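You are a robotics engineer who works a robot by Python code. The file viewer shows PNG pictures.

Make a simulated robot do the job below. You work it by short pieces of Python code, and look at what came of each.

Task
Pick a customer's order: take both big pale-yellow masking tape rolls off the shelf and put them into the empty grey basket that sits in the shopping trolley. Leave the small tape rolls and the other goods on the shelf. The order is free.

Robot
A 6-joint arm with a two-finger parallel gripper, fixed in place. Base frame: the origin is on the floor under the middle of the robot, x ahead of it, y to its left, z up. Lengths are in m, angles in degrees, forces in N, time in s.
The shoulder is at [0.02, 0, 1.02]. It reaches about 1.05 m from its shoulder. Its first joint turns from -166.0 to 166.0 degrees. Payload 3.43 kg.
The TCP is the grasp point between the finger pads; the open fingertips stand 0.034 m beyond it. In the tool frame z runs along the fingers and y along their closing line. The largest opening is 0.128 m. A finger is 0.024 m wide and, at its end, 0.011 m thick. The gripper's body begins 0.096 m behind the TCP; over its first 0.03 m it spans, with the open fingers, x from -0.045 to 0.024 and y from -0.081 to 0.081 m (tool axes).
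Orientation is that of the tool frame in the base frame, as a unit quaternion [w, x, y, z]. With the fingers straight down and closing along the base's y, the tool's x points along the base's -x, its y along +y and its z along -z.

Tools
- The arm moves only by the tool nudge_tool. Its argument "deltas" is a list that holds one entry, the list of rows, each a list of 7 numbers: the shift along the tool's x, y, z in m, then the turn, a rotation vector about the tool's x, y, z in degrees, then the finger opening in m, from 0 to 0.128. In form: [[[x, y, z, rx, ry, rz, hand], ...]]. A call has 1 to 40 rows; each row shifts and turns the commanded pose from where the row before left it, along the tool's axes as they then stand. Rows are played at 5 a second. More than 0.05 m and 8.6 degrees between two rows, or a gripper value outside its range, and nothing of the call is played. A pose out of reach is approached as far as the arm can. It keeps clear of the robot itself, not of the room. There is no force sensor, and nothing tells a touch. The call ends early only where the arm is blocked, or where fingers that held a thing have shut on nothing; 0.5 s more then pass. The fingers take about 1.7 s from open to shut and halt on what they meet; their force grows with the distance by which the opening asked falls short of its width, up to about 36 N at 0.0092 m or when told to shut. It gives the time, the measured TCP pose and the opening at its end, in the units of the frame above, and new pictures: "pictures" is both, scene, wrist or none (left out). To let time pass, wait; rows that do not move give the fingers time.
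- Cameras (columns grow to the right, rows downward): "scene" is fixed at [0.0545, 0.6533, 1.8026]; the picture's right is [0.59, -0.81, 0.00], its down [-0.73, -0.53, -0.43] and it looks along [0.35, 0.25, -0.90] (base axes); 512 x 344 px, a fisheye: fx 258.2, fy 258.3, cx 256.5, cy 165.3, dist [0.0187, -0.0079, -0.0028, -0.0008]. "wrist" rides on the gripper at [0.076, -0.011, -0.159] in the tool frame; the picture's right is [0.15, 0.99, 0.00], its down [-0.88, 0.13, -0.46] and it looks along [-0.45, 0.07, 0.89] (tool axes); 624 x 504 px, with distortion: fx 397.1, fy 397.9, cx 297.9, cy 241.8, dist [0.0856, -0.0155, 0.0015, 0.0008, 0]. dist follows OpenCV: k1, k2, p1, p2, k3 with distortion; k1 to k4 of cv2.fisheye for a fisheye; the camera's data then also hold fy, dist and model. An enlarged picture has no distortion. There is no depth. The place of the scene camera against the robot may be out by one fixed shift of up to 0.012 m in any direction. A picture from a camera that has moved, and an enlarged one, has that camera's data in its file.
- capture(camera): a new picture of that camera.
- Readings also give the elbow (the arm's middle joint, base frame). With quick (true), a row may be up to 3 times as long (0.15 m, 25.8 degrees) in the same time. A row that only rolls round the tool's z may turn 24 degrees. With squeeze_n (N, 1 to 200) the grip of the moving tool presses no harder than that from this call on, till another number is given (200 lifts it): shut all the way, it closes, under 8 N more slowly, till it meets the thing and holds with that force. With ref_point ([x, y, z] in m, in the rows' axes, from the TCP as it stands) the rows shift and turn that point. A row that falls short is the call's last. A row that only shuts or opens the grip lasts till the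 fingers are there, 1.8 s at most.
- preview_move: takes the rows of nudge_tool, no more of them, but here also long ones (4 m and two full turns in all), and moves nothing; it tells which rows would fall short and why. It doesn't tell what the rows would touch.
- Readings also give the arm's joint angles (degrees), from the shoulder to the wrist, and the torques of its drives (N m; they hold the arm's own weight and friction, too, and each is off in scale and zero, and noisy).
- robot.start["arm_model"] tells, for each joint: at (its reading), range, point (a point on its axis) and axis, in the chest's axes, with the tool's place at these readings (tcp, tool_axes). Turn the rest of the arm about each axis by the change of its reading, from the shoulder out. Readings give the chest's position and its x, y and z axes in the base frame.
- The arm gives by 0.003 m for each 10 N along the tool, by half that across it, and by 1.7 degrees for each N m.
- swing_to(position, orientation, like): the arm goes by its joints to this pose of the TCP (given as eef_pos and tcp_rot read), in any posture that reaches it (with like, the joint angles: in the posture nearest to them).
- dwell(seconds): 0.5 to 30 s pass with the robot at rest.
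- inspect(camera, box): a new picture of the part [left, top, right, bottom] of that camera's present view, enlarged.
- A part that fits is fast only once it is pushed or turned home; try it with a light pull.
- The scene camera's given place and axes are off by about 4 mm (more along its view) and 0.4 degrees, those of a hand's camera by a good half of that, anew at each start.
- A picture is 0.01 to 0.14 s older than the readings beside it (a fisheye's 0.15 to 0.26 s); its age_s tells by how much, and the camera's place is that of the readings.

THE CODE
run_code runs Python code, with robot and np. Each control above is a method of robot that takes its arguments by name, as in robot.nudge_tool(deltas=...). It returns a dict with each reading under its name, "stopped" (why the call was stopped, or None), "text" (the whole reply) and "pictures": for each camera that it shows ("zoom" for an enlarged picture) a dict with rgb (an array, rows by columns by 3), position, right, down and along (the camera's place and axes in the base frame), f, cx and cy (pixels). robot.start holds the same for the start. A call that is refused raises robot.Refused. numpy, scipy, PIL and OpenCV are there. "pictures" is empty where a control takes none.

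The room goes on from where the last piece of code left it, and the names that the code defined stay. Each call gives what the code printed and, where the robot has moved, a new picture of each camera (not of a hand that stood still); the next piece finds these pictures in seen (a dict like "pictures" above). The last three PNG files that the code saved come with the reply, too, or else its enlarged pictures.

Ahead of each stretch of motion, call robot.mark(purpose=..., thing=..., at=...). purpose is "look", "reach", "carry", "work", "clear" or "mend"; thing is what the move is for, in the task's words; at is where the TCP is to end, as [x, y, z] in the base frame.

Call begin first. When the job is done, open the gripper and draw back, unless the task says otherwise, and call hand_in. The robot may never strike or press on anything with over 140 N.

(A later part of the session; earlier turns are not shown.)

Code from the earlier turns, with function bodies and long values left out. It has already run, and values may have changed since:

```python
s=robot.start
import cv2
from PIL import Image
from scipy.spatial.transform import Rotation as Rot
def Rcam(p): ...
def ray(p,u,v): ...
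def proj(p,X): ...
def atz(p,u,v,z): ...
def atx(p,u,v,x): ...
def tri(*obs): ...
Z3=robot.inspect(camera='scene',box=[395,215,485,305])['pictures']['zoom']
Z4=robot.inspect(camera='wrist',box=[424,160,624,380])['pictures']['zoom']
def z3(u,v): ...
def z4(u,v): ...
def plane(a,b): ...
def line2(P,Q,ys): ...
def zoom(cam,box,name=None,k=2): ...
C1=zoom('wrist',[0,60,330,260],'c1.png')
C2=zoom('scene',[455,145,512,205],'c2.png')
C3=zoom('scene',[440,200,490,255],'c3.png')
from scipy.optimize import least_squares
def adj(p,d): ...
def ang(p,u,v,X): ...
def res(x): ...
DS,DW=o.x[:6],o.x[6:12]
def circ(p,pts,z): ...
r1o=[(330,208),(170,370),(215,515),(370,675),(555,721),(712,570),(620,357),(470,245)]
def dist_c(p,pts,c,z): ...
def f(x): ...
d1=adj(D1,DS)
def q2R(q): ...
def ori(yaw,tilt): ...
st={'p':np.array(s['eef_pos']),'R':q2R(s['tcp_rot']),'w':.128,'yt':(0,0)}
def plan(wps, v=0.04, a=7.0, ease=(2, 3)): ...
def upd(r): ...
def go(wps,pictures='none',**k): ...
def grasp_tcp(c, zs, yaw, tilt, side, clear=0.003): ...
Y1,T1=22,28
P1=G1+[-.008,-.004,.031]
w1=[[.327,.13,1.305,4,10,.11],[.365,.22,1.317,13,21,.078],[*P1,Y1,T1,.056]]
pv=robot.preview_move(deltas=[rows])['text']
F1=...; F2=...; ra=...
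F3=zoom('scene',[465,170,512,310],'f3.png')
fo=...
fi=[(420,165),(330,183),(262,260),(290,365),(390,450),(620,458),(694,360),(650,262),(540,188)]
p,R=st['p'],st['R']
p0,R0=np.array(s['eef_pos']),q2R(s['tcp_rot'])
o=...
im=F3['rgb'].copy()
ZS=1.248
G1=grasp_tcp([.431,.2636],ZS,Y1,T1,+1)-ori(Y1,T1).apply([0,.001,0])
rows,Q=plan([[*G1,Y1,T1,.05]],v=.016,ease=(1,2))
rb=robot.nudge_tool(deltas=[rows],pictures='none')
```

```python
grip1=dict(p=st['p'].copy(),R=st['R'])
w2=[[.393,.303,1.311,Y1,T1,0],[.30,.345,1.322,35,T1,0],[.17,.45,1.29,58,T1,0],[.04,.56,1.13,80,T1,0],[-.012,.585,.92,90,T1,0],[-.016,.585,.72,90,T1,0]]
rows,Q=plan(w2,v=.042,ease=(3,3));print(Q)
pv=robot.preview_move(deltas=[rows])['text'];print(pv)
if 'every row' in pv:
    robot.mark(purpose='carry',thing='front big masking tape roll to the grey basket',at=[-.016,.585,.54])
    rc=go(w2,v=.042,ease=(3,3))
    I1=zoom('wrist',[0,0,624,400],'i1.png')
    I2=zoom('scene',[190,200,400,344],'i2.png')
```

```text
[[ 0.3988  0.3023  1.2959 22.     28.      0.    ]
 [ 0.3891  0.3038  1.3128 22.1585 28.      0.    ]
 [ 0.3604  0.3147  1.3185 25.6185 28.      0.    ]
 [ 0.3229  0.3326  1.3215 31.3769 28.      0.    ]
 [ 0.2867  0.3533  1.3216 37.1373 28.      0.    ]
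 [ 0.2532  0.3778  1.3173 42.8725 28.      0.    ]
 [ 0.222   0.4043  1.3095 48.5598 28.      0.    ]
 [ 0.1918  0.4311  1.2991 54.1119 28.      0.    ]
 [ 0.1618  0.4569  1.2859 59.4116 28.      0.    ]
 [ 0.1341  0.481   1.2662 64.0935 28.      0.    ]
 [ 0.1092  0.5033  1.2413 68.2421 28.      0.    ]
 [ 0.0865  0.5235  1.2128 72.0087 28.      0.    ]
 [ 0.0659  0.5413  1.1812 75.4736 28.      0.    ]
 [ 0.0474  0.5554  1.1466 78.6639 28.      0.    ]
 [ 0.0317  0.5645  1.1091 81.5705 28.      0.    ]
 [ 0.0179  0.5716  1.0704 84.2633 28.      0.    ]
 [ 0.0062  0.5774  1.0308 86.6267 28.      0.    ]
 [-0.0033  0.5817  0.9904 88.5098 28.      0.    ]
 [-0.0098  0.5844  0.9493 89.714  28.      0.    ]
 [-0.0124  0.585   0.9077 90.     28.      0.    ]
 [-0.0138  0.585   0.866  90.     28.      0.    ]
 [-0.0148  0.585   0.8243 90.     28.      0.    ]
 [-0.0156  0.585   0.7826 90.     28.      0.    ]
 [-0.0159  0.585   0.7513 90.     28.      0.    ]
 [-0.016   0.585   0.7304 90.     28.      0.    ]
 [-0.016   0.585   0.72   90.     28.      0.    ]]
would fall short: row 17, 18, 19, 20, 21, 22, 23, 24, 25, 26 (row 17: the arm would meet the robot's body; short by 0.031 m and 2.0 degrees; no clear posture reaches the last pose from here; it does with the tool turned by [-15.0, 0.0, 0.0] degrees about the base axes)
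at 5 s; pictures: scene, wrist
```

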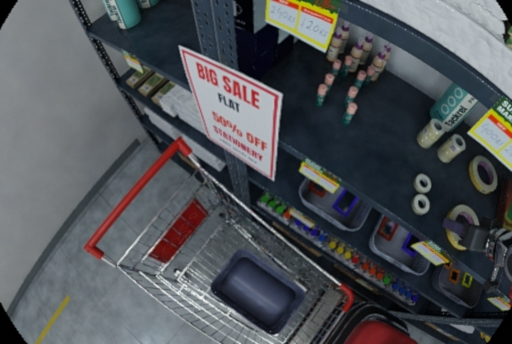

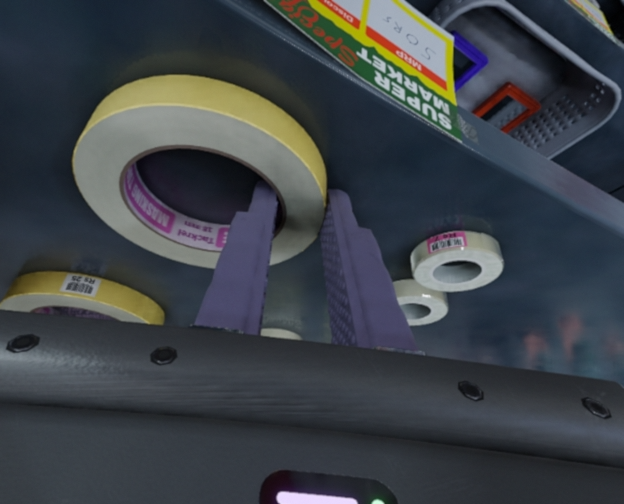

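```python
f3=adj(F3,DS)
print('mast',[atz(f3,218,492,z) for z in(.8,.85)],[atz(f3,690,1020,z) for z in(1.3,1.4,1.5)])
def prev(wps,**k):
    rows,Q=plan(wps,**k);return robot.preview_move(deltas=[rows])['text'],Q
import re
for x in (-.016,0,.02,.04):
  for y in (.585,.7):
    w=[[.393,.303,1.311,Y1,T1,0],[.30,.345,1.322,35,T1,0],[.19,.45,1.29,55,T1,0],[.10,y-.02,1.13,75,T1,0],[x+.03,y,.92,86,T1,0],[x,y,.72,90,T1,0],[x,y,.52,90,T1,0]]
    t,Q=prev(w,v=.042,ease=(3,3));m=re.search(r'row (\d+)',t);print(x,y,t[:260],Q[int(m.group(1))-1] if m else '')
```

```text
mast [array([-0.0547,  0.1459,  0.8   ]), array([-0.0492,  0.1714,  0.85  ])] [array([-0.0472,  0.0876,  1.3   ]), array([-0.0267,  0.2014,  1.4   ]), array([-0.0062,  0.3152,  1.5   ])]
-0.016 0.585 would fall short: row 19, 20, 21, 22, 23, 24, 25, 26 (row 19: the arm would meet the robot's body; short by 0.041 m and 2.0 degrees; no clear posture reaches the last pose from here; it does with the tool turned by [-15.0, 0.0, 0.0] degrees about the base axes [ 0.0201  0.5847  0.944  85.2335 28.      0.    ]
-0.016 0.7 would fall short: row 20, 21, 22, 23, 24, 25, 26 (row 20: the arm would meet the robot's body; short by 0.005 m and 0.0 degrees; another posture of the arm reaches the last pose) [ 0.0329  0.6982  0.9825 83.7117 28.      0.    ]
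0 0.585 would fall short: row 20, 21, 22, 23, 24, 25, 26, 30, 31 (row 20: the arm would meet the robot's body; short by 0.012 m and 0.0 degrees; another posture of the arm reaches the last pose) [ 0.0263  0.585   0.9026 86.5081 28.      0.    ]
0 0.7 would fall short: row 28, 29 (row 28: the arm can't take that pose from this posture; short by 0.018 m and 0.0 degrees; another posture of the arm reaches the last pose) [ 0.      0.7     0.6248 90.     28.      0.    ]
0.02 0.585 every row is in reach 
0.02 0.7 every row is in reach 
0.04 0.585 would fall short: row 23, 24, 25, 26, 27, 28 (row 23: the arm can't take that pose from this posture; short by 0.03 m and 0.0 degrees; another posture of the arm reaches the last pose) [ 0.0412  0.585   0.7492 89.8751 28.      0.    ]
0.04 0.7 every row is in reach
at 5 s; pictures: scene, wrist
```

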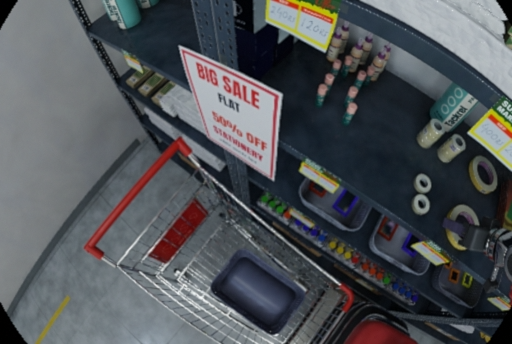

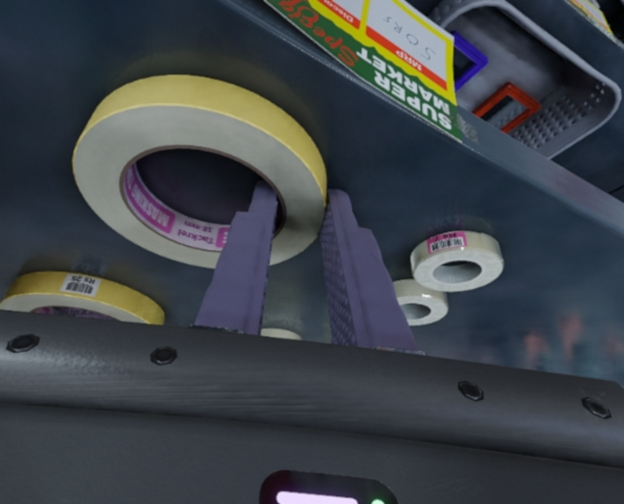

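```python
am=s['arm_model'];CH=np.array(s['chest position']);q0=np.array(am['at']);PT=np.array(am['point'])+CH;AX=np.array(am['axis'])
def fk(q):
    R=np.eye(3);t=np.zeros(3);pts=[]
    for i in range(7):
        pts.append(R@PT[i]+t)
        if i==2: continue
        Ri=Rot.from_rotvec(AX[i]/np.linalg.norm(AX[i])*np.radians(q[i]-q0[i])).as_matrix()
        t=R@(PT[i]-Ri@PT[i])+t;R=R@Ri
    return R@(np.array(am['tcp'])+CH)+t,R@np.array(am['tool_axes']).T,np.array(pts)
def ik(p,Rr,q):
    def f(x):
        a,b,_=fk(np.insert(x,2,0));return np.r_[(a-p)*10,(Rot.from_matrix(b)*Rr.inv()).as_rotvec()]
    return np.insert(least_squares(f,np.delete(q,2)).x,2,0)
print(fk(rb['joint angles'])[0],rb['eef_pos'])
def joints(Q,q):
    for k in Q:
        q=ik(k[:3],ori(k[3],k[4]),np.array(q,float));print(k[:5].round(3),np.delete(q,2).round(0),fk(q)[2][5].round(3))
    return q
w2=[[.393,.303,1.311,Y1,T1,0],[.30,.345,1.322,35,T1,0],[.18,.45,1.29,66,T1,0],[.07,.55,1.13,102,T1,0],[.008,.575,.92,124,T1,0],[-.012,.565,.72,130,T1,0]]
t,Q=prev(w2+[[-.015,.555,.52,130,T1,0]],v=.042,ease=(3,3));print(t)
q=joints(Q,rb['joint angles']);print(fk(q)[2])
# wrist disc size
qq=ra['joint angles'];_,Rt,pts=fk(qq);fa=pts[5]-pts[4];fa/=np.linalg.norm(fa);ax=np.cross(fa,Rt[:,2]);ax/=np.linalg.norm(ax)
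o,d=ray(f3,927,338);A=np.c_[ax,-d];k=np.linalg.lstsq(A,o-pts[5],rcond=None)[0];c=pts[5]+k[0]*ax;print('half width',k[0])
for uv in [(806,280),(900,243),(920,402)]:
    o,d=ray(f3,*uv);print(np.linalg.norm(o+d*((c-o)@ax)/(d@ax)-c))
```

```text
[0.4001 0.3018 1.2873] [0.4005, 0.3022, 1.2856]
every row is in reach
[ 0.399  0.302  1.296 22.    28.   ] [-44.  -8.  90. -11.  72.  23.] [0.289 0.258 1.518]
[ 0.389  0.304  1.313 22.153 28.   ] [-45.  -9.  88. -11.  75.  23.] [0.28  0.259 1.534]
[ 0.36   0.315  1.318 25.421 28.   ] [-48. -10.  89. -11.  76.  23.] [0.254 0.264 1.54 ]
[ 0.323  0.333  1.321 31.104 28.   ] [-53. -12.  90. -11.  76.  22.] [0.222 0.272 1.543]
[ 0.287  0.354  1.322 37.612 28.   ] [-58. -13.  91. -10.  76.  21.] [0.193 0.282 1.543]
[ 0.256  0.378  1.318 44.578 28.   ] [-63. -13.  92.  -9.  75.  18.] [0.172 0.295 1.539]
[ 0.23   0.402  1.311 51.545 28.   ] [-66. -13.  92.  -7.  74.  15.] [0.156 0.31  1.532]
[ 0.205  0.426  1.302 58.512 28.   ] [-69. -12.  92.  -5.  72.  11.] [0.144 0.325 1.523]
[ 0.182  0.448  1.291 65.478 28.   ] [-72. -11.  93.  -3.  70.   7.] [0.133 0.341 1.512]
[ 0.159  0.47   1.275 72.445 28.   ] [-74.  -9.  94.  -1.  67.   2.] [0.123 0.358 1.496]
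[ 0.137  0.492  1.25  79.411 28.   ] [-76.  -8.  96.   2.  64.  -4.] [0.115 0.376 1.472]
[ 0.116  0.512  1.22  86.193 28.   ] [-77.  -6.  98.   5.  60. -10.] [0.108 0.394 1.442]
[ 0.097  0.53   1.187 92.551 28.   ] [-79.  -3. 101.   8.  56. -17.] [0.103 0.412 1.409]
[ 0.08   0.544  1.152 98.571 28.   ] [-80.  -1. 103.  11.  52. -24.] [0.097 0.427 1.374]
[  0.064   0.553   1.115 104.248  28.   ] [-81.   1. 106.  15.  48. -31.] [0.093 0.439 1.336]
[  0.049   0.56    1.076 109.507  28.   ] [-81.   4. 109.  19.  44. -39.] [0.088 0.449 1.298]
[  0.036   0.566   1.037 114.268  28.   ] [-82.   7. 111.  23.  40. -47.] [0.084 0.459 1.259]
[  0.024   0.571   0.997 118.422  28.   ] [-83.  11. 113.  27.  37. -55.] [0.08  0.467 1.219]
[  0.015   0.574   0.957 121.811  28.   ] [-83.  14. 114.  32.  33. -63.] [0.077 0.474 1.178]
[  0.007   0.575   0.915 124.212  28.   ] [-84.  18. 116.  38.  30. -71.] [0.074 0.478 1.137]
[  0.001   0.574   0.874 126.077  28.   ] [-84.  22. 117.  45.  26. -81.] [0.071 0.479 1.096]
[ -0.004   0.572   0.833 127.726  28.   ] [-84.  27. 118.  54.  24. -92.] [0.068 0.479 1.054]
[ -0.008   0.569   0.791 129.02   28.   ] [ -84.   31.  118.   65.   21. -104.] [0.066 0.478 1.013]
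[ -0.011   0.567   0.75  129.818  28.   ] [ -85.   37.  118.   77.   20. -117.] [0.065 0.476 0.971]
[ -0.012   0.564   0.708 130.     28.   ] [ -85.   42.  117.   89.   19. -131.] [0.063 0.474 0.929]
[ -0.013   0.562   0.666 130.     28.   ] [ -85.   47.  116.  101.   20. -143.] [0.062 0.472 0.888]
[ -0.014   0.56    0.624 130.     28.   ] [ -85.   53.  114.  111.   21. -153.] [0.062 0.47  0.846]
[ -0.015   0.558   0.583 130.     28.   ] [ -85.   59.  111.  118.   22. -161.] [0.061 0.468 0.804]
[ -0.015   0.557   0.551 130.     28.   ] [ -85.   63.  109.  122.   23. -166.] [0.061 0.466 0.773]
[ -0.015   0.556   0.53  130.     28.   ] [ -85.   66.  107.  124.   24. -168.] [0.061 0.465 0.752]
[ -0.015   0.555   0.52  130.     28.   ] [ -85.   67.  106.  125.   24. -169.] [0.061 0.465 0.742]
[[0.0203 0.0005 0.8455]
 [0.0203 0.0005 1.0205]
 [0.0298 0.1104 1.0665]
 [0.0535 0.3822 1.1367]
 [0.0582 0.4356 1.0131]
 [0.0608 0.4647 0.7416]
 [0.0396 0.4899 0.6798]]
half width 0.03831715809159805
0.04087252415079047
0.04818338604711345
0.029346158975557857
at 5 s; pictures: scene, wrist
```

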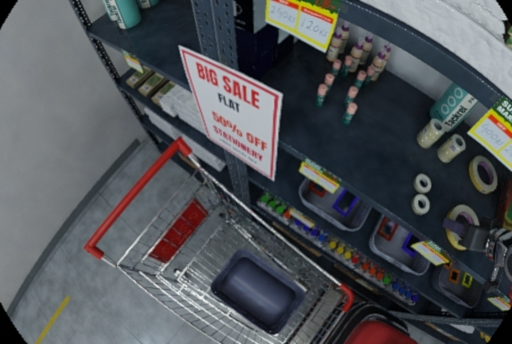

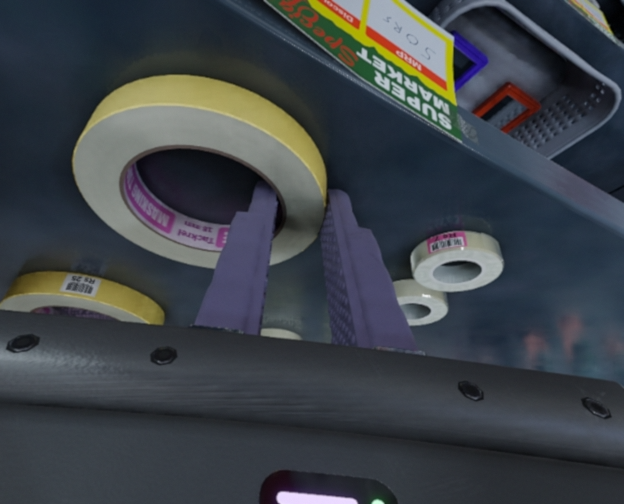

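```python
t,Q=prev(w2,v=.042,ease=(3,3));print(t)
if 'every row' in t:
    robot.mark(purpose='carry',thing='front big masking tape roll to the grey basket',at=[-.015,.555,.54])
    rc=go(w2,v=.042,ease=(3,3))
    I1=zoom('wrist',[0,0,624,400],'i1.png')
    I2=zoom('scene',[190,200,400,344],'i2.png')
```

```text
every row is in reach
t: 10.9
eef_pos: [-0.0123, 0.5614, 0.7173]
tcp_rot: [-0.101, 0.88, -0.409, -0.219]
gripper_width: 0.0231
joint angles: [-84.8, 40.0, 0.0, 118.1, 85.9, 19.5, -127.4]
joint torques: [-0.11, -25.16, 0.02, -5.2, 0.12, 0.37, 0.02]
elbow: [0.0439, 0.2868, 1.299]
joints allow a turn about the tool's z of: [300.0, -40.0]
chest position: [0.0004, 0.0006, 1.019]
chest axes: [[1.0, 0.0, -0.0001], [0.0, 1.0, -0.0001], [0.0001, 0.0001, 1.0]]
stopped None
err [-0.0003 -0.0036 -0.0027] [-0.1175  0.0046  0.1643]
at 11 s; pictures: scene, wrist, i1.png, i2.png
```

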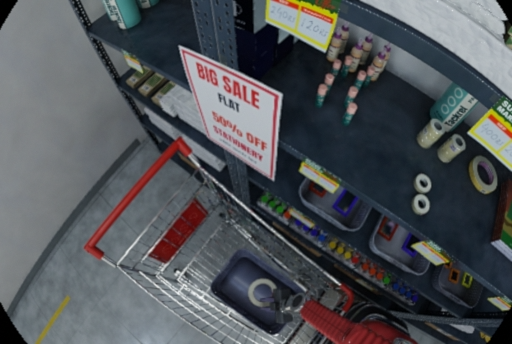

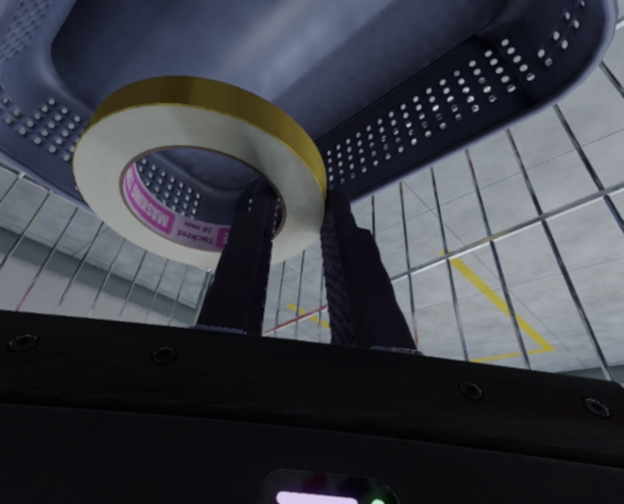

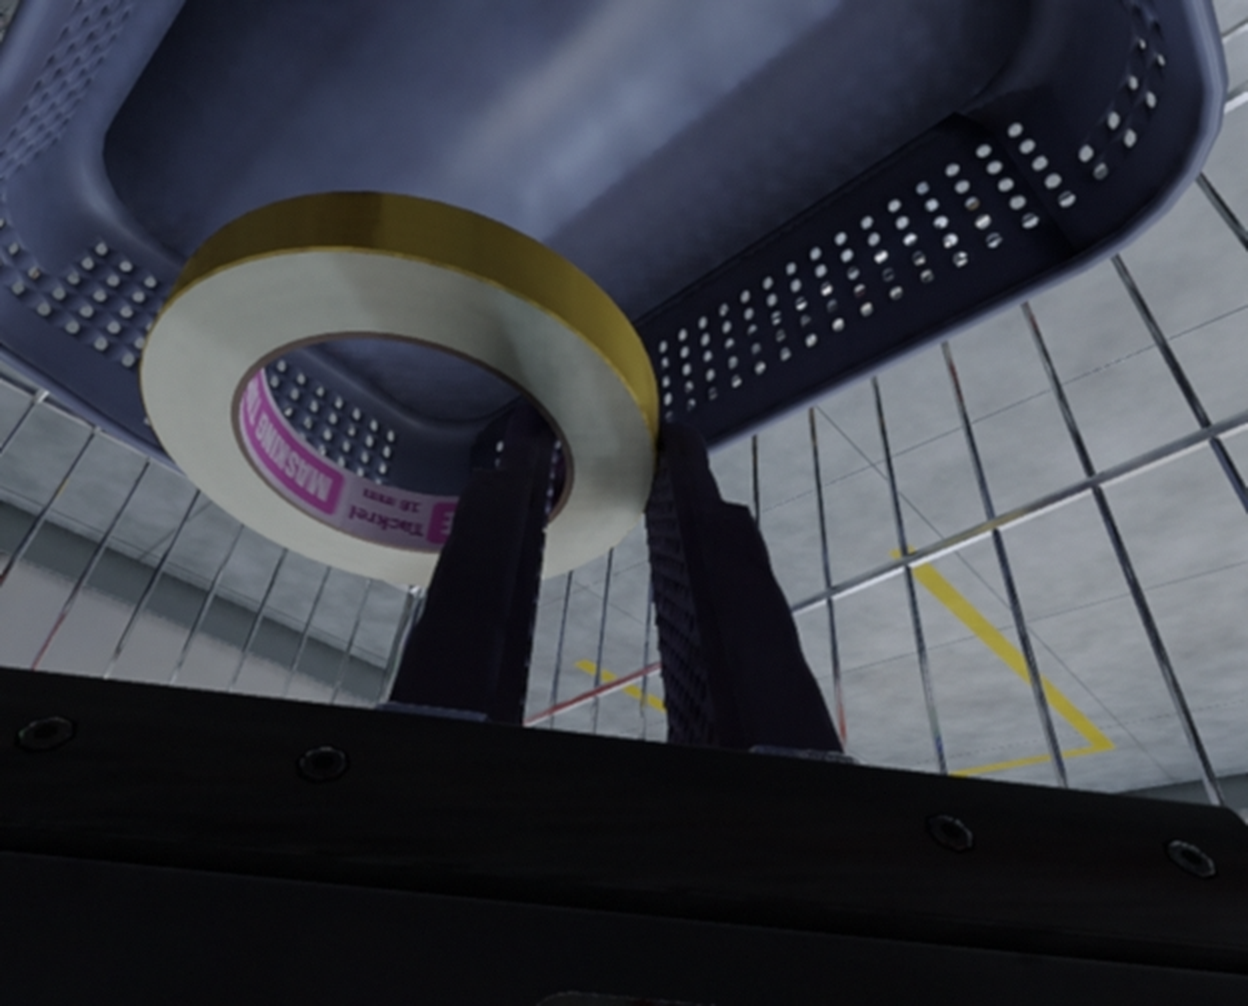

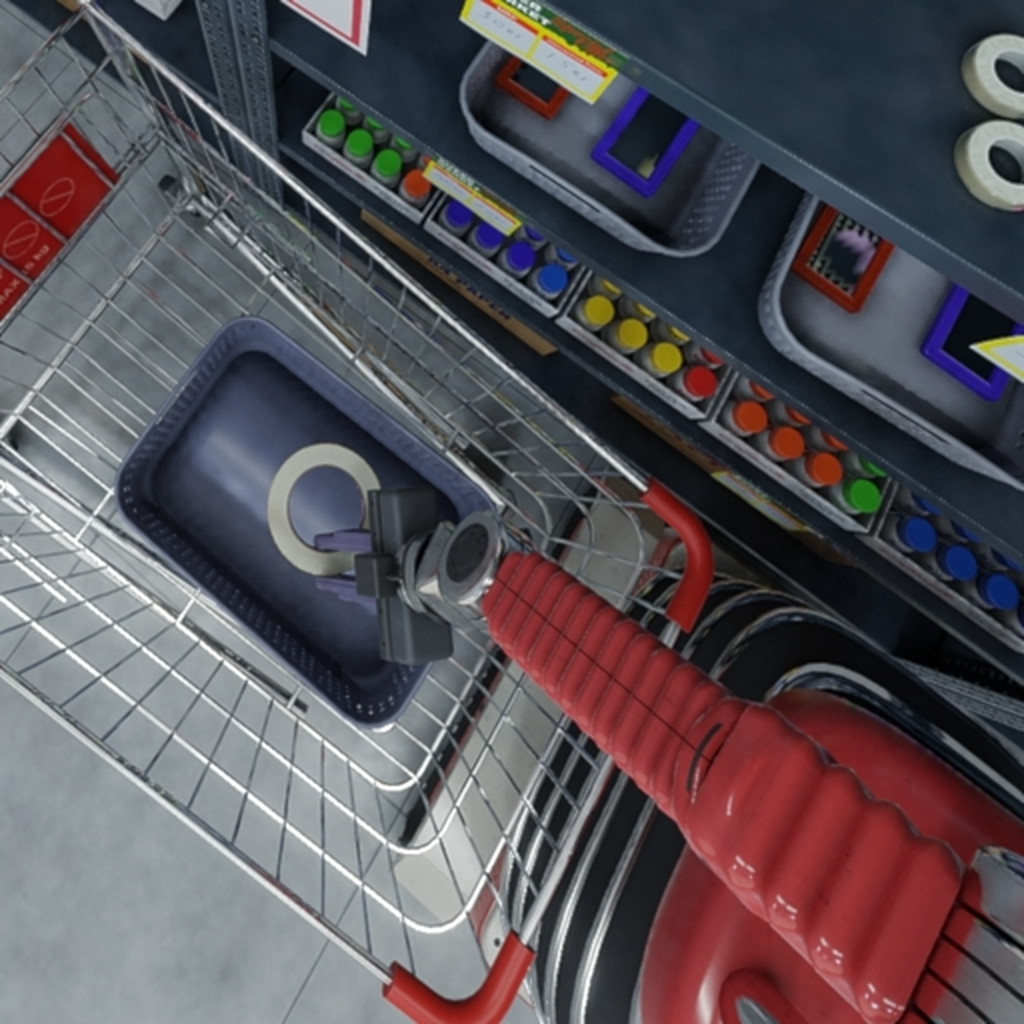

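```python
def bright(Z,name,g=.55):
    Image.fromarray((255*(Z['rgb']/255.)**g).astype(np.uint8)).save(name)
J1=zoom('wrist',[424,0,624,160]);bright(J1,'j1.png')
J2=zoom('scene',[250,303,290,340]);bright(J2,'j2.png')
J3=zoom('scene',[205,243,312,340]);bright(J3,'j3.png',.7)
c_tool=grip1['R'].inv().apply(np.array([.431,.2636,1.2655])-grip1['p']);print(c_tool)
c=st['p']+st['R'].apply(c_tool);print(c,proj(adj(J3,DS),c),proj(J3,c))
```

```text
[-0.0027 -0.0472  0.0242]
[0.0149 0.6023 0.6971] [[547.3787 461.    ]] [[529.7134 478.5087]]
at 11 s; pictures: j1.png, j2.png, j3.png
```

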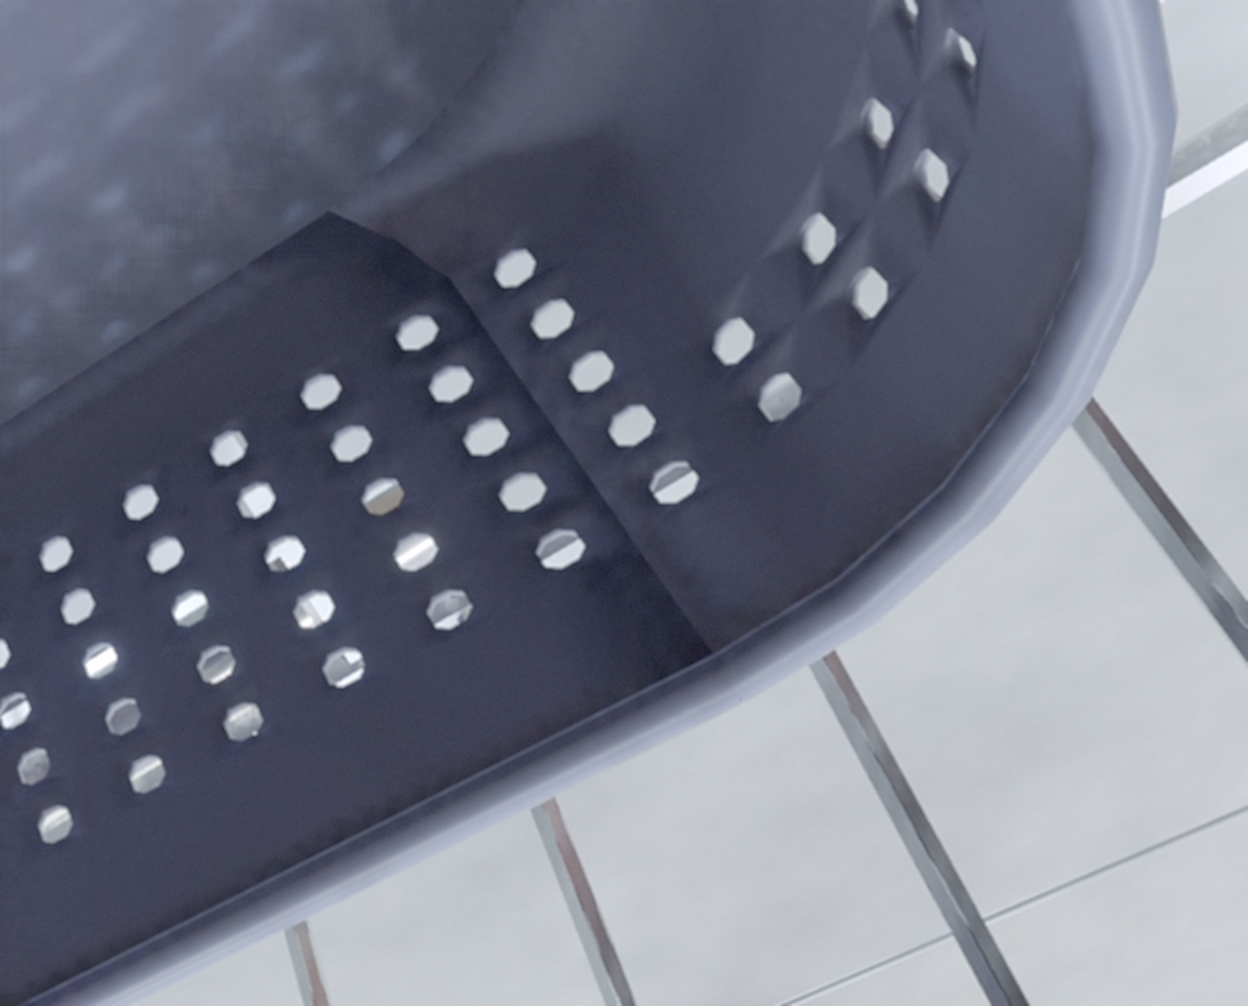

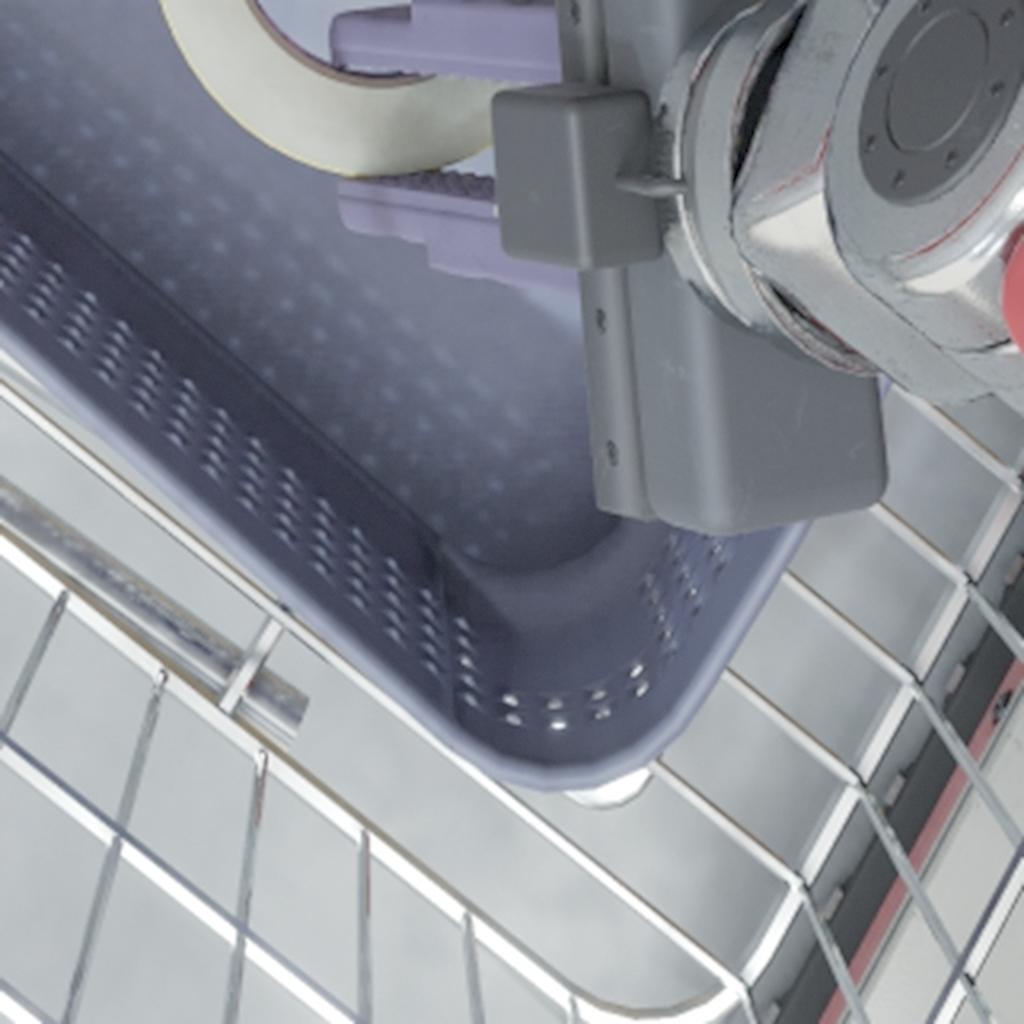

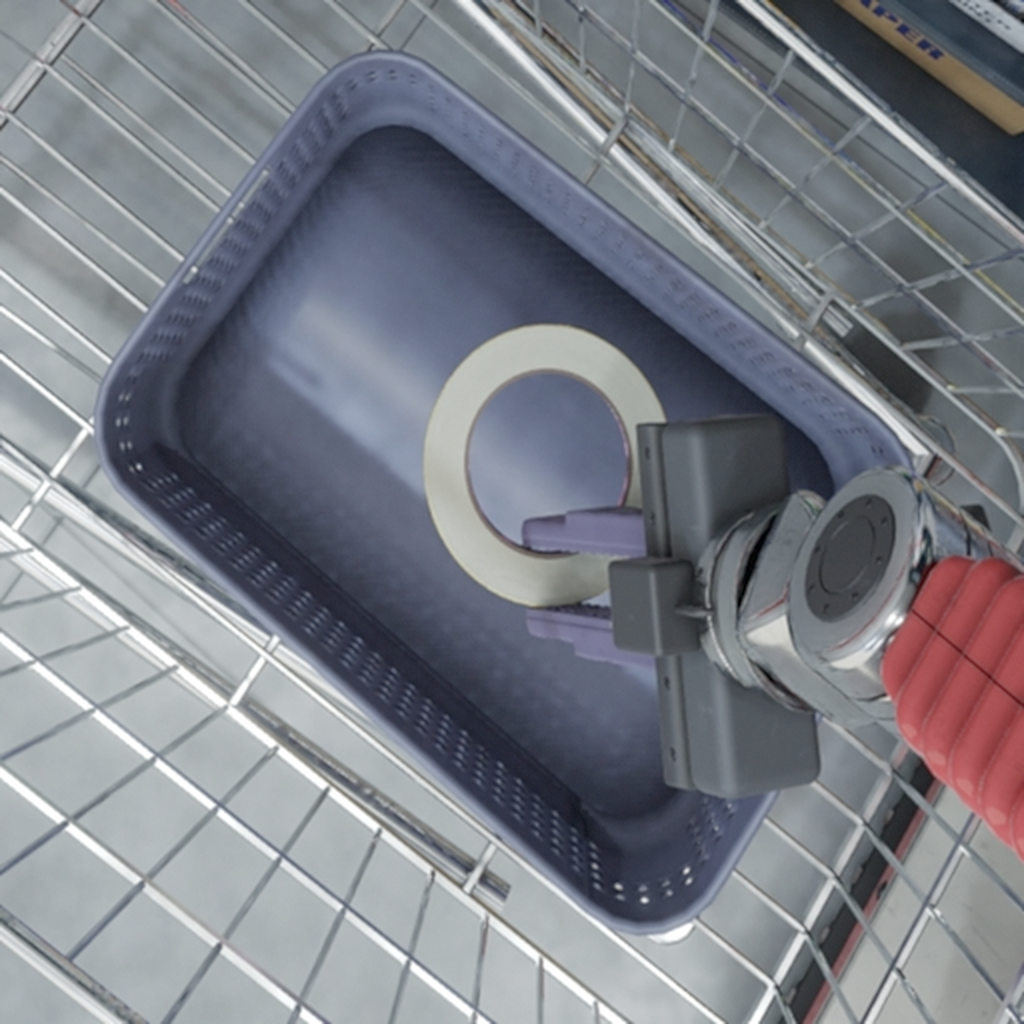

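```python
j2=adj(J2,DS)
for n,a,b in [('floor',(329,211),(440,537)),('h',(734,341),(511,699)),('h',(779,396),(513,719)),('h',(818,238),(556,704)),('h',(869,292),(558,724)),('h0',(515,268),(463,623)),('h4',(674,482),(470,700)),('rim',(714,652),(457,724))]:
    print(n,tri((J1,*a),(j2,*b)))
for z in (.49,.5,.51,.52):
    print(z,'wrist',[atz(I1,*p,z)[:2] for p in [(180,8),(108,130),(165,248),(645,322),(955,113),(400,408)]],'\n    scene',[atz(d1,*p,z)[:2] for p in [(520,205),(430,135),(310,195),(400,640),(580,800),(190,372)]])
for z in (.58,.59,.6,.61):
    print(z,[atz(I1,*p,z)[:2] for p in [(720,450),(1100,263),(10,368),(170,468)]])
```

```text
floor (array([-0.1093,  0.4868,  0.5101]), [0.0006856069104215261, 0.0006856069104216765])
h (array([-0.1215,  0.4569,  0.5558]), [0.0005546130089168704, 0.000554613008916875])
h (array([-0.1234,  0.4555,  0.5652]), [0.0005407956487067079, 0.0005407956487067534])
h (array([-0.1151,  0.4468,  0.5562]), [0.00036657042260514395, 0.00036657042260531216])
h (array([-0.1172,  0.4453,  0.5654]), [0.0005089093817298399, 0.0005089093817298468])
h0 (array([-0.1196,  0.4724,  0.5258]), [0.0007059698190086175, 0.0007059698190085547])
h4 (array([-0.1268,  0.4669,  0.565 ]), [0.0006201583718304434, 0.0006201583718304354])
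rim (array([-0.1296,  0.47  ,  0.5888]), [0.0009201773535227177, 0.0009201773535227321])
0.49 wrist [array([0.1029, 0.6901]), array([0.1019, 0.7625]), array([0.0586, 0.8034]), array([-0.1258,  0.6509]), array([-0.1226,  0.4882]), array([-0.084 ,  0.8042])] 
    scene [array([0.1068, 0.6835]), array([0.1063, 0.7501]), array([0.0373, 0.7874]), array([-0.111 ,  0.6067]), array([-0.1121,  0.485 ]), array([-0.0778,  0.7843])]
0.5 wrist [array([0.1023, 0.6832]), array([0.1014, 0.7534]), array([0.0594, 0.7931]), array([-0.1195,  0.6451]), array([-0.1164,  0.4874]), array([-0.0789,  0.7939])] 
    scene [array([0.1064, 0.6833]), array([0.1059, 0.7493]), array([0.0374, 0.7864]), array([-0.1097,  0.6071]), array([-0.1108,  0.4864]), array([-0.0767,  0.7834])]
0.51 wrist [array([0.1018, 0.6762]), array([0.1009, 0.7443]), array([0.0601, 0.7827]), array([-0.1132,  0.6394]), array([-0.1101,  0.4865]), array([-0.0739,  0.7836])] 
    scene [array([0.106 , 0.6831]), array([0.1055, 0.7486]), array([0.0376, 0.7855]), array([-0.1085,  0.6075]), array([-0.1096,  0.4877]), array([-0.0757,  0.7824])]
0.52 wrist [array([0.1013, 0.6693]), array([0.1004, 0.7352]), array([0.0609, 0.7724]), array([-0.1069,  0.6337]), array([-0.1039,  0.4856]), array([-0.0688,  0.7732])] 
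    scene [array([0.1056, 0.6829]), array([0.1051, 0.7479]), array([0.0377, 0.7845]), array([-0.1072,  0.6079]), array([-0.1083,  0.489 ]), array([-0.0747,  0.7814])]
0.58 [array([-0.145 ,  0.6198]), array([-0.1457,  0.4656]), array([0.0829, 0.8245]), array([0.0077, 0.8359])]
0.59 [array([-0.1356,  0.6132]), array([-0.1363,  0.4654]), array([0.083 , 0.8095]), array([0.0109, 0.8205])]
0.6 [array([-0.1261,  0.6066]), array([-0.1268,  0.4651]), array([0.0831, 0.7945]), array([0.0141, 0.805 ])]
0.61 [array([-0.1167,  0.6   ]), array([-0.1173,  0.4649]), array([0.0832, 0.7795]), array([0.0172, 0.7895])]
at 11 s; pictures: none, as the robot has not moved
```

```python
ZB=.509
L1=[-.010,.548,ZB+.0385+.001]
t,Q=prev([[*L1,130,T1,0]],v=.032,ease=(1,4));print(t);joints(Q[-1:],rc['joint angles'])
if 'every row' in t:
    robot.mark(purpose='carry',thing='front big masking tape roll into the grey basket',at=L1)
    rd=go([[*L1,130,T1,0]],v=.032,ease=(1,4));print(fk(rd['joint angles'])[0],fk(rc['joint angles'])[0])
    K1=zoom('wrist',[0,0,624,400]);bright(K1,'k1.png',.7)
```

```text
every row is in reach
[ -0.01    0.548   0.548 130.     28.   ] [ -84.   63.  110.  124.   24. -168.] [0.066 0.458 0.77 ]
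t: 13.0
eef_pos: [-0.0102, 0.5486, 0.551]
tcp_rot: [-0.101, 0.88, -0.409, -0.219]
gripper_width: 0.0234
joint angles: [-84.4, 62.7, 0.0, 110.2, 122.6, 23.5, -167.0]
joint torques: [-0.37, -27.45, 0.27, -3.24, 0.11, 0.73, -0.08]
elbow: [0.058, 0.3715, 1.1678]
joints allow a turn about the tool's z of: [340.0, 0.0]
chest position: [0.0004, 0.0006, 1.019]
chest axes: [[1.0, 0.0, -0.0001], [0.0, 1.0, -0.0001], [0.0001, 0.0001, 1.0]]
stopped None
err [-0.0002  0.0006  0.0025] [-0.1175  0.0046  0.1643]
[-0.0104  0.5499  0.5524] [-0.0124  0.5623  0.7206]
at 13 s; pictures: scene, wrist, k1.png
```

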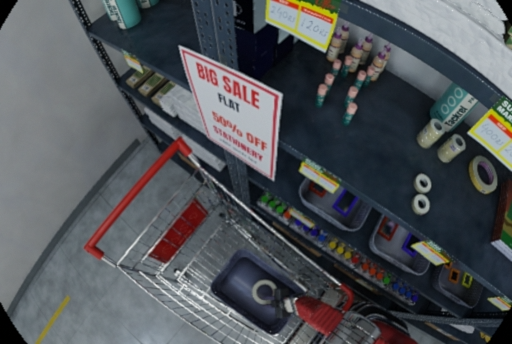

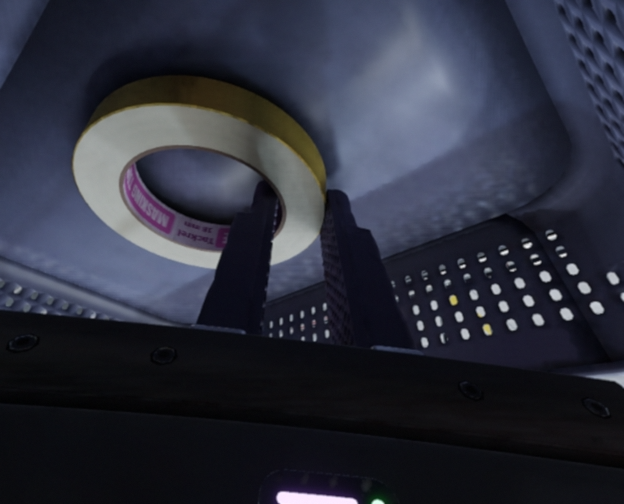

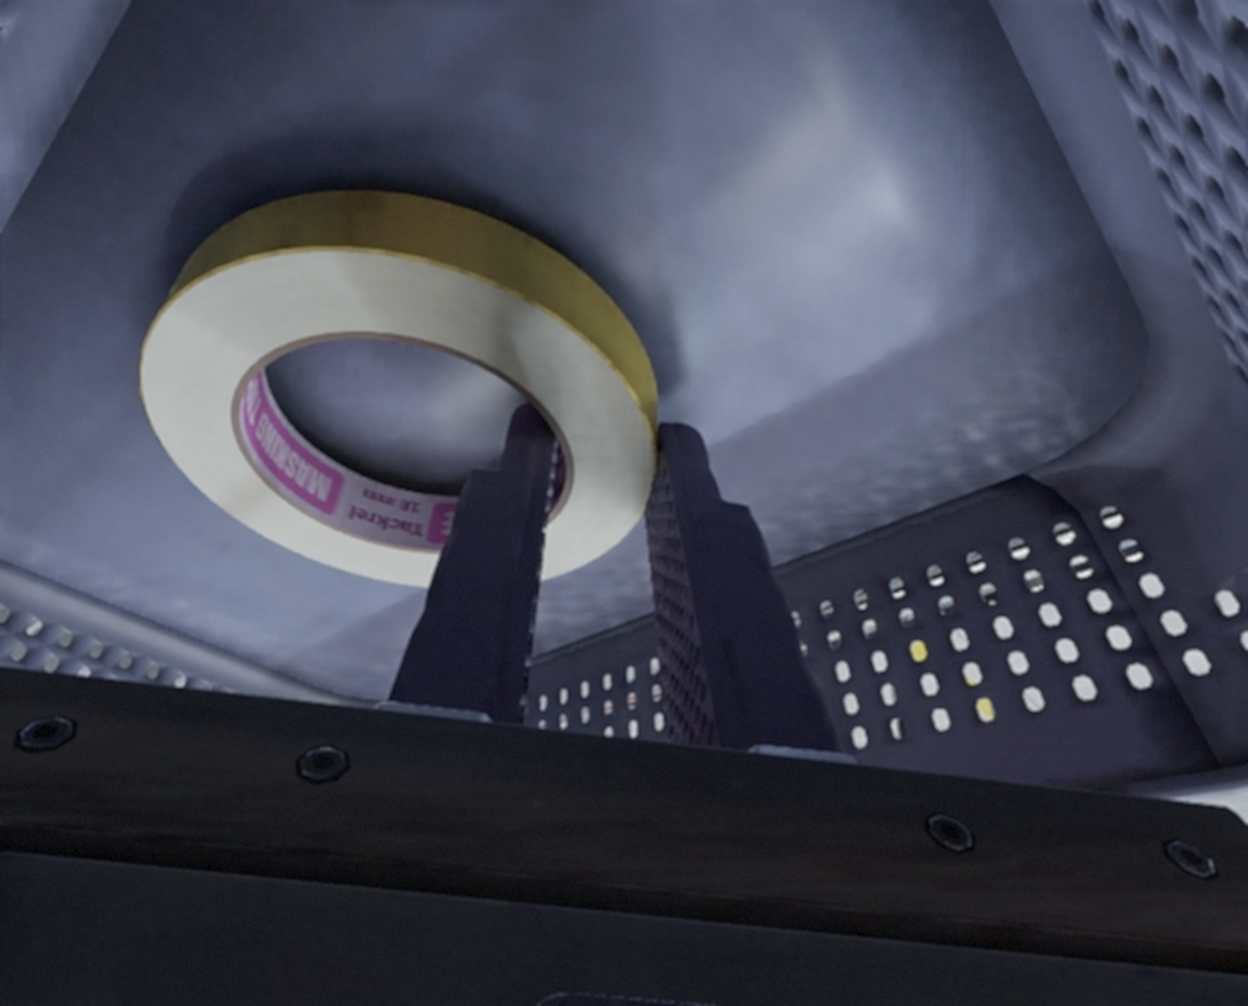

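```python
print(tri((K1,1025,474),(J1,329,211)),tri((K1,1025,474),(j2,440,537)))
print(tri((K1,1112,517),(J1,515,268)),tri((K1,1112,517),(j2,463,623)))
ki=[(370,338),(290,350),(241,410),(275,482),(350,533),(430,548),(567,470),(530,400),(450,355)]
ko=[(330,248),(220,268),(141,370),(190,480),(300,555),(420,585),(590,560),(656,470),(610,365),(480,278)]
for z in(.526,.529,.532,.535): print(z,circ(K1,ki,z),circ(K1,ko,z))
for z in (.504,.507,.51,.513): print(z,[atz(K1,*p,z)[:2] for p in [(125,10),(5,228),(995,10),(1110,245),(780,568),(1020,476),(10,560),(330,688)]])
print(prev([[-.010,.552,.5465,130,T1,0]],v=.032,ease=(0,0))[0])
```

```text
(array([-0.1119,  0.4873,  0.5061]), [0.0007487527563467654, 0.0007487527563467547]) (array([-0.1092,  0.4873,  0.508 ]), [0.00016271621992472888, 0.0001627162199249007])
(array([-0.1235,  0.4727,  0.5202]), [0.0008019232580248803, 0.0008019232580248697]) (array([-0.1197,  0.4728,  0.5226]), [0.0002436641644032866, 0.00024366416440320306])
0.526 (array([0.0102, 0.597 ]), np.float64(0.0797), np.float64(0.00047)) (array([0.0106, 0.5971]), np.float64(0.1234), np.float64(0.00045))
0.529 (array([0.012 , 0.5935]), np.float64(0.0779), np.float64(0.00046)) (array([0.0124, 0.5936]), np.float64(0.1205), np.float64(0.00044))
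0.532 (array([0.0138, 0.5901]), np.float64(0.076), np.float64(0.00045)) (array([0.0142, 0.5902]), np.float64(0.1177), np.float64(0.00043))
0.535 (array([0.0156, 0.5867]), np.float64(0.0742), np.float64(0.00043)) (array([0.016 , 0.5868]), np.float64(0.1149), np.float64(0.00042))
0.504 [array([0.1036, 0.5613]), array([0.1031, 0.6287]), array([0.0064, 0.449 ]), array([-0.052 ,  0.4489]), array([-0.1152,  0.5674]), array([-0.1144,  0.4899]), array([0.0546, 0.7881]), array([-0.0803,  0.7851])]
0.507 [array([0.1033, 0.559 ]), array([0.1028, 0.6252]), array([0.008, 0.449]), array([-0.0493,  0.4488]), array([-0.1112,  0.5651]), array([-0.1104,  0.4891]), array([0.0553, 0.7814]), array([-0.077 ,  0.7785])]
0.51 [array([0.103 , 0.5568]), array([0.1026, 0.6216]), array([0.0096, 0.449 ]), array([-0.0465,  0.4488]), array([-0.1072,  0.5627]), array([-0.1065,  0.4882]), array([0.056 , 0.7748]), array([-0.0737,  0.7718])]
0.513 [array([0.1027, 0.5546]), array([0.1023, 0.6181]), array([0.0112, 0.4489]), array([-0.0437,  0.4488]), array([-0.1032,  0.5603]), array([-0.1025,  0.4874]), array([0.0566, 0.7681]), array([-0.0703,  0.7652])]
every row is in reach
at 13 s; pictures: scene, wrist
```

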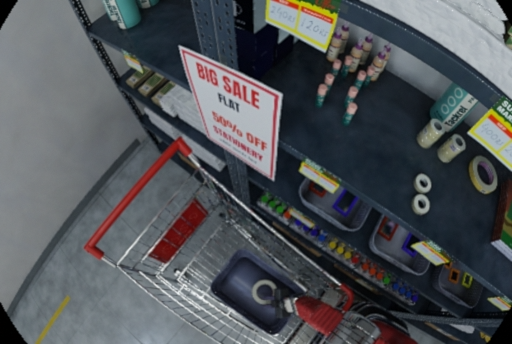

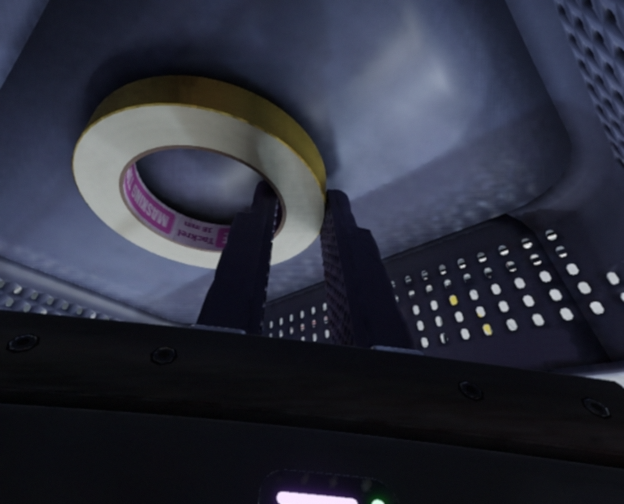

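```python
p=st['p'].copy()
d=st['R'].inv().apply([0,0,-.006]);rows=[[*map(float,d),0,0,0,0.],[0,0,0,0,0,0,.054]]
t=robot.preview_move(deltas=[rows])['text'];print(t)
if 'every row' in t:
    robot.mark(purpose='carry',thing='front big masking tape roll into the grey basket',at=[float(p[0]),float(p[1]),float(p[2]-.006)])
    re_=robot.nudge_tool(deltas=[rows],pictures='none');upd(re_);st['w']=.054
    K2=zoom('wrist',[0,0,624,400]);bright(K2,'k2.png',.7)
    if re_['gripper_width']>.045 and not re_['stopped']:
        robot.mark(purpose='clear',thing='front big masking tape roll',at=[-.008,.555,.66])
        rf=go([[p[0],p[1],.585,130,T1,.054],[-.008,.555,.66,130,T1,.054]],v=.04,ease=(2,1))
        K3=zoom('scene',[205,243,312,340]);bright(K3,'k3.png',.7)
```

```text
every row is in reach
t: 14.0
eef_pos: [-0.0113, 0.549, 0.546]
tcp_rot: [-0.101, 0.88, -0.409, -0.219]
gripper_width: 0.0546
joint angles: [-84.4, 63.4, 0.0, 109.7, 123.1, 23.6, -167.6]
joint torques: [0.06, -27.5, 0.15, -2.6, 0.07, 0.54, -0.03]
elbow: [0.0592, 0.3737, 1.1621]
joints allow a turn about the tool's z of: [340.0, 0.0]
chest position: [0.0004, 0.0006, 1.019]
chest axes: [[1.0, 0.0, -0.0001], [0.0, 1.0, -0.0001], [0.0001, 0.0001, 1.0]]
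stopped None
t: 15.4
eef_pos: [-0.0065, 0.5553, 0.6593]
tcp_rot: [-0.102, 0.88, -0.409, -0.219]
gripper_width: 0.0546
joint angles: [-84.0, 47.6, 0.0, 117.0, 103.6, 20.2, -146.8]
joint torques: [0.13, -24.49, -0.14, -4.32, 0.05, 0.57, 0.01]
elbow: [0.0543, 0.3224, 1.2617]
joints allow a turn about the tool's z of: [320.0, -20.0]
chest position: [0.0004, 0.0006, 1.019]
chest axes: [[1.0, 0.0, -0.0001], [0.0, 1.0, 0.0], [0.0001, 0.0, 1.0]]
stopped None
err [ 0.0015  0.0003 -0.0007] [-0.0167 -0.0423  0.1392]
at 15 s; pictures: scene, wrist, k2.png, k3.png
```

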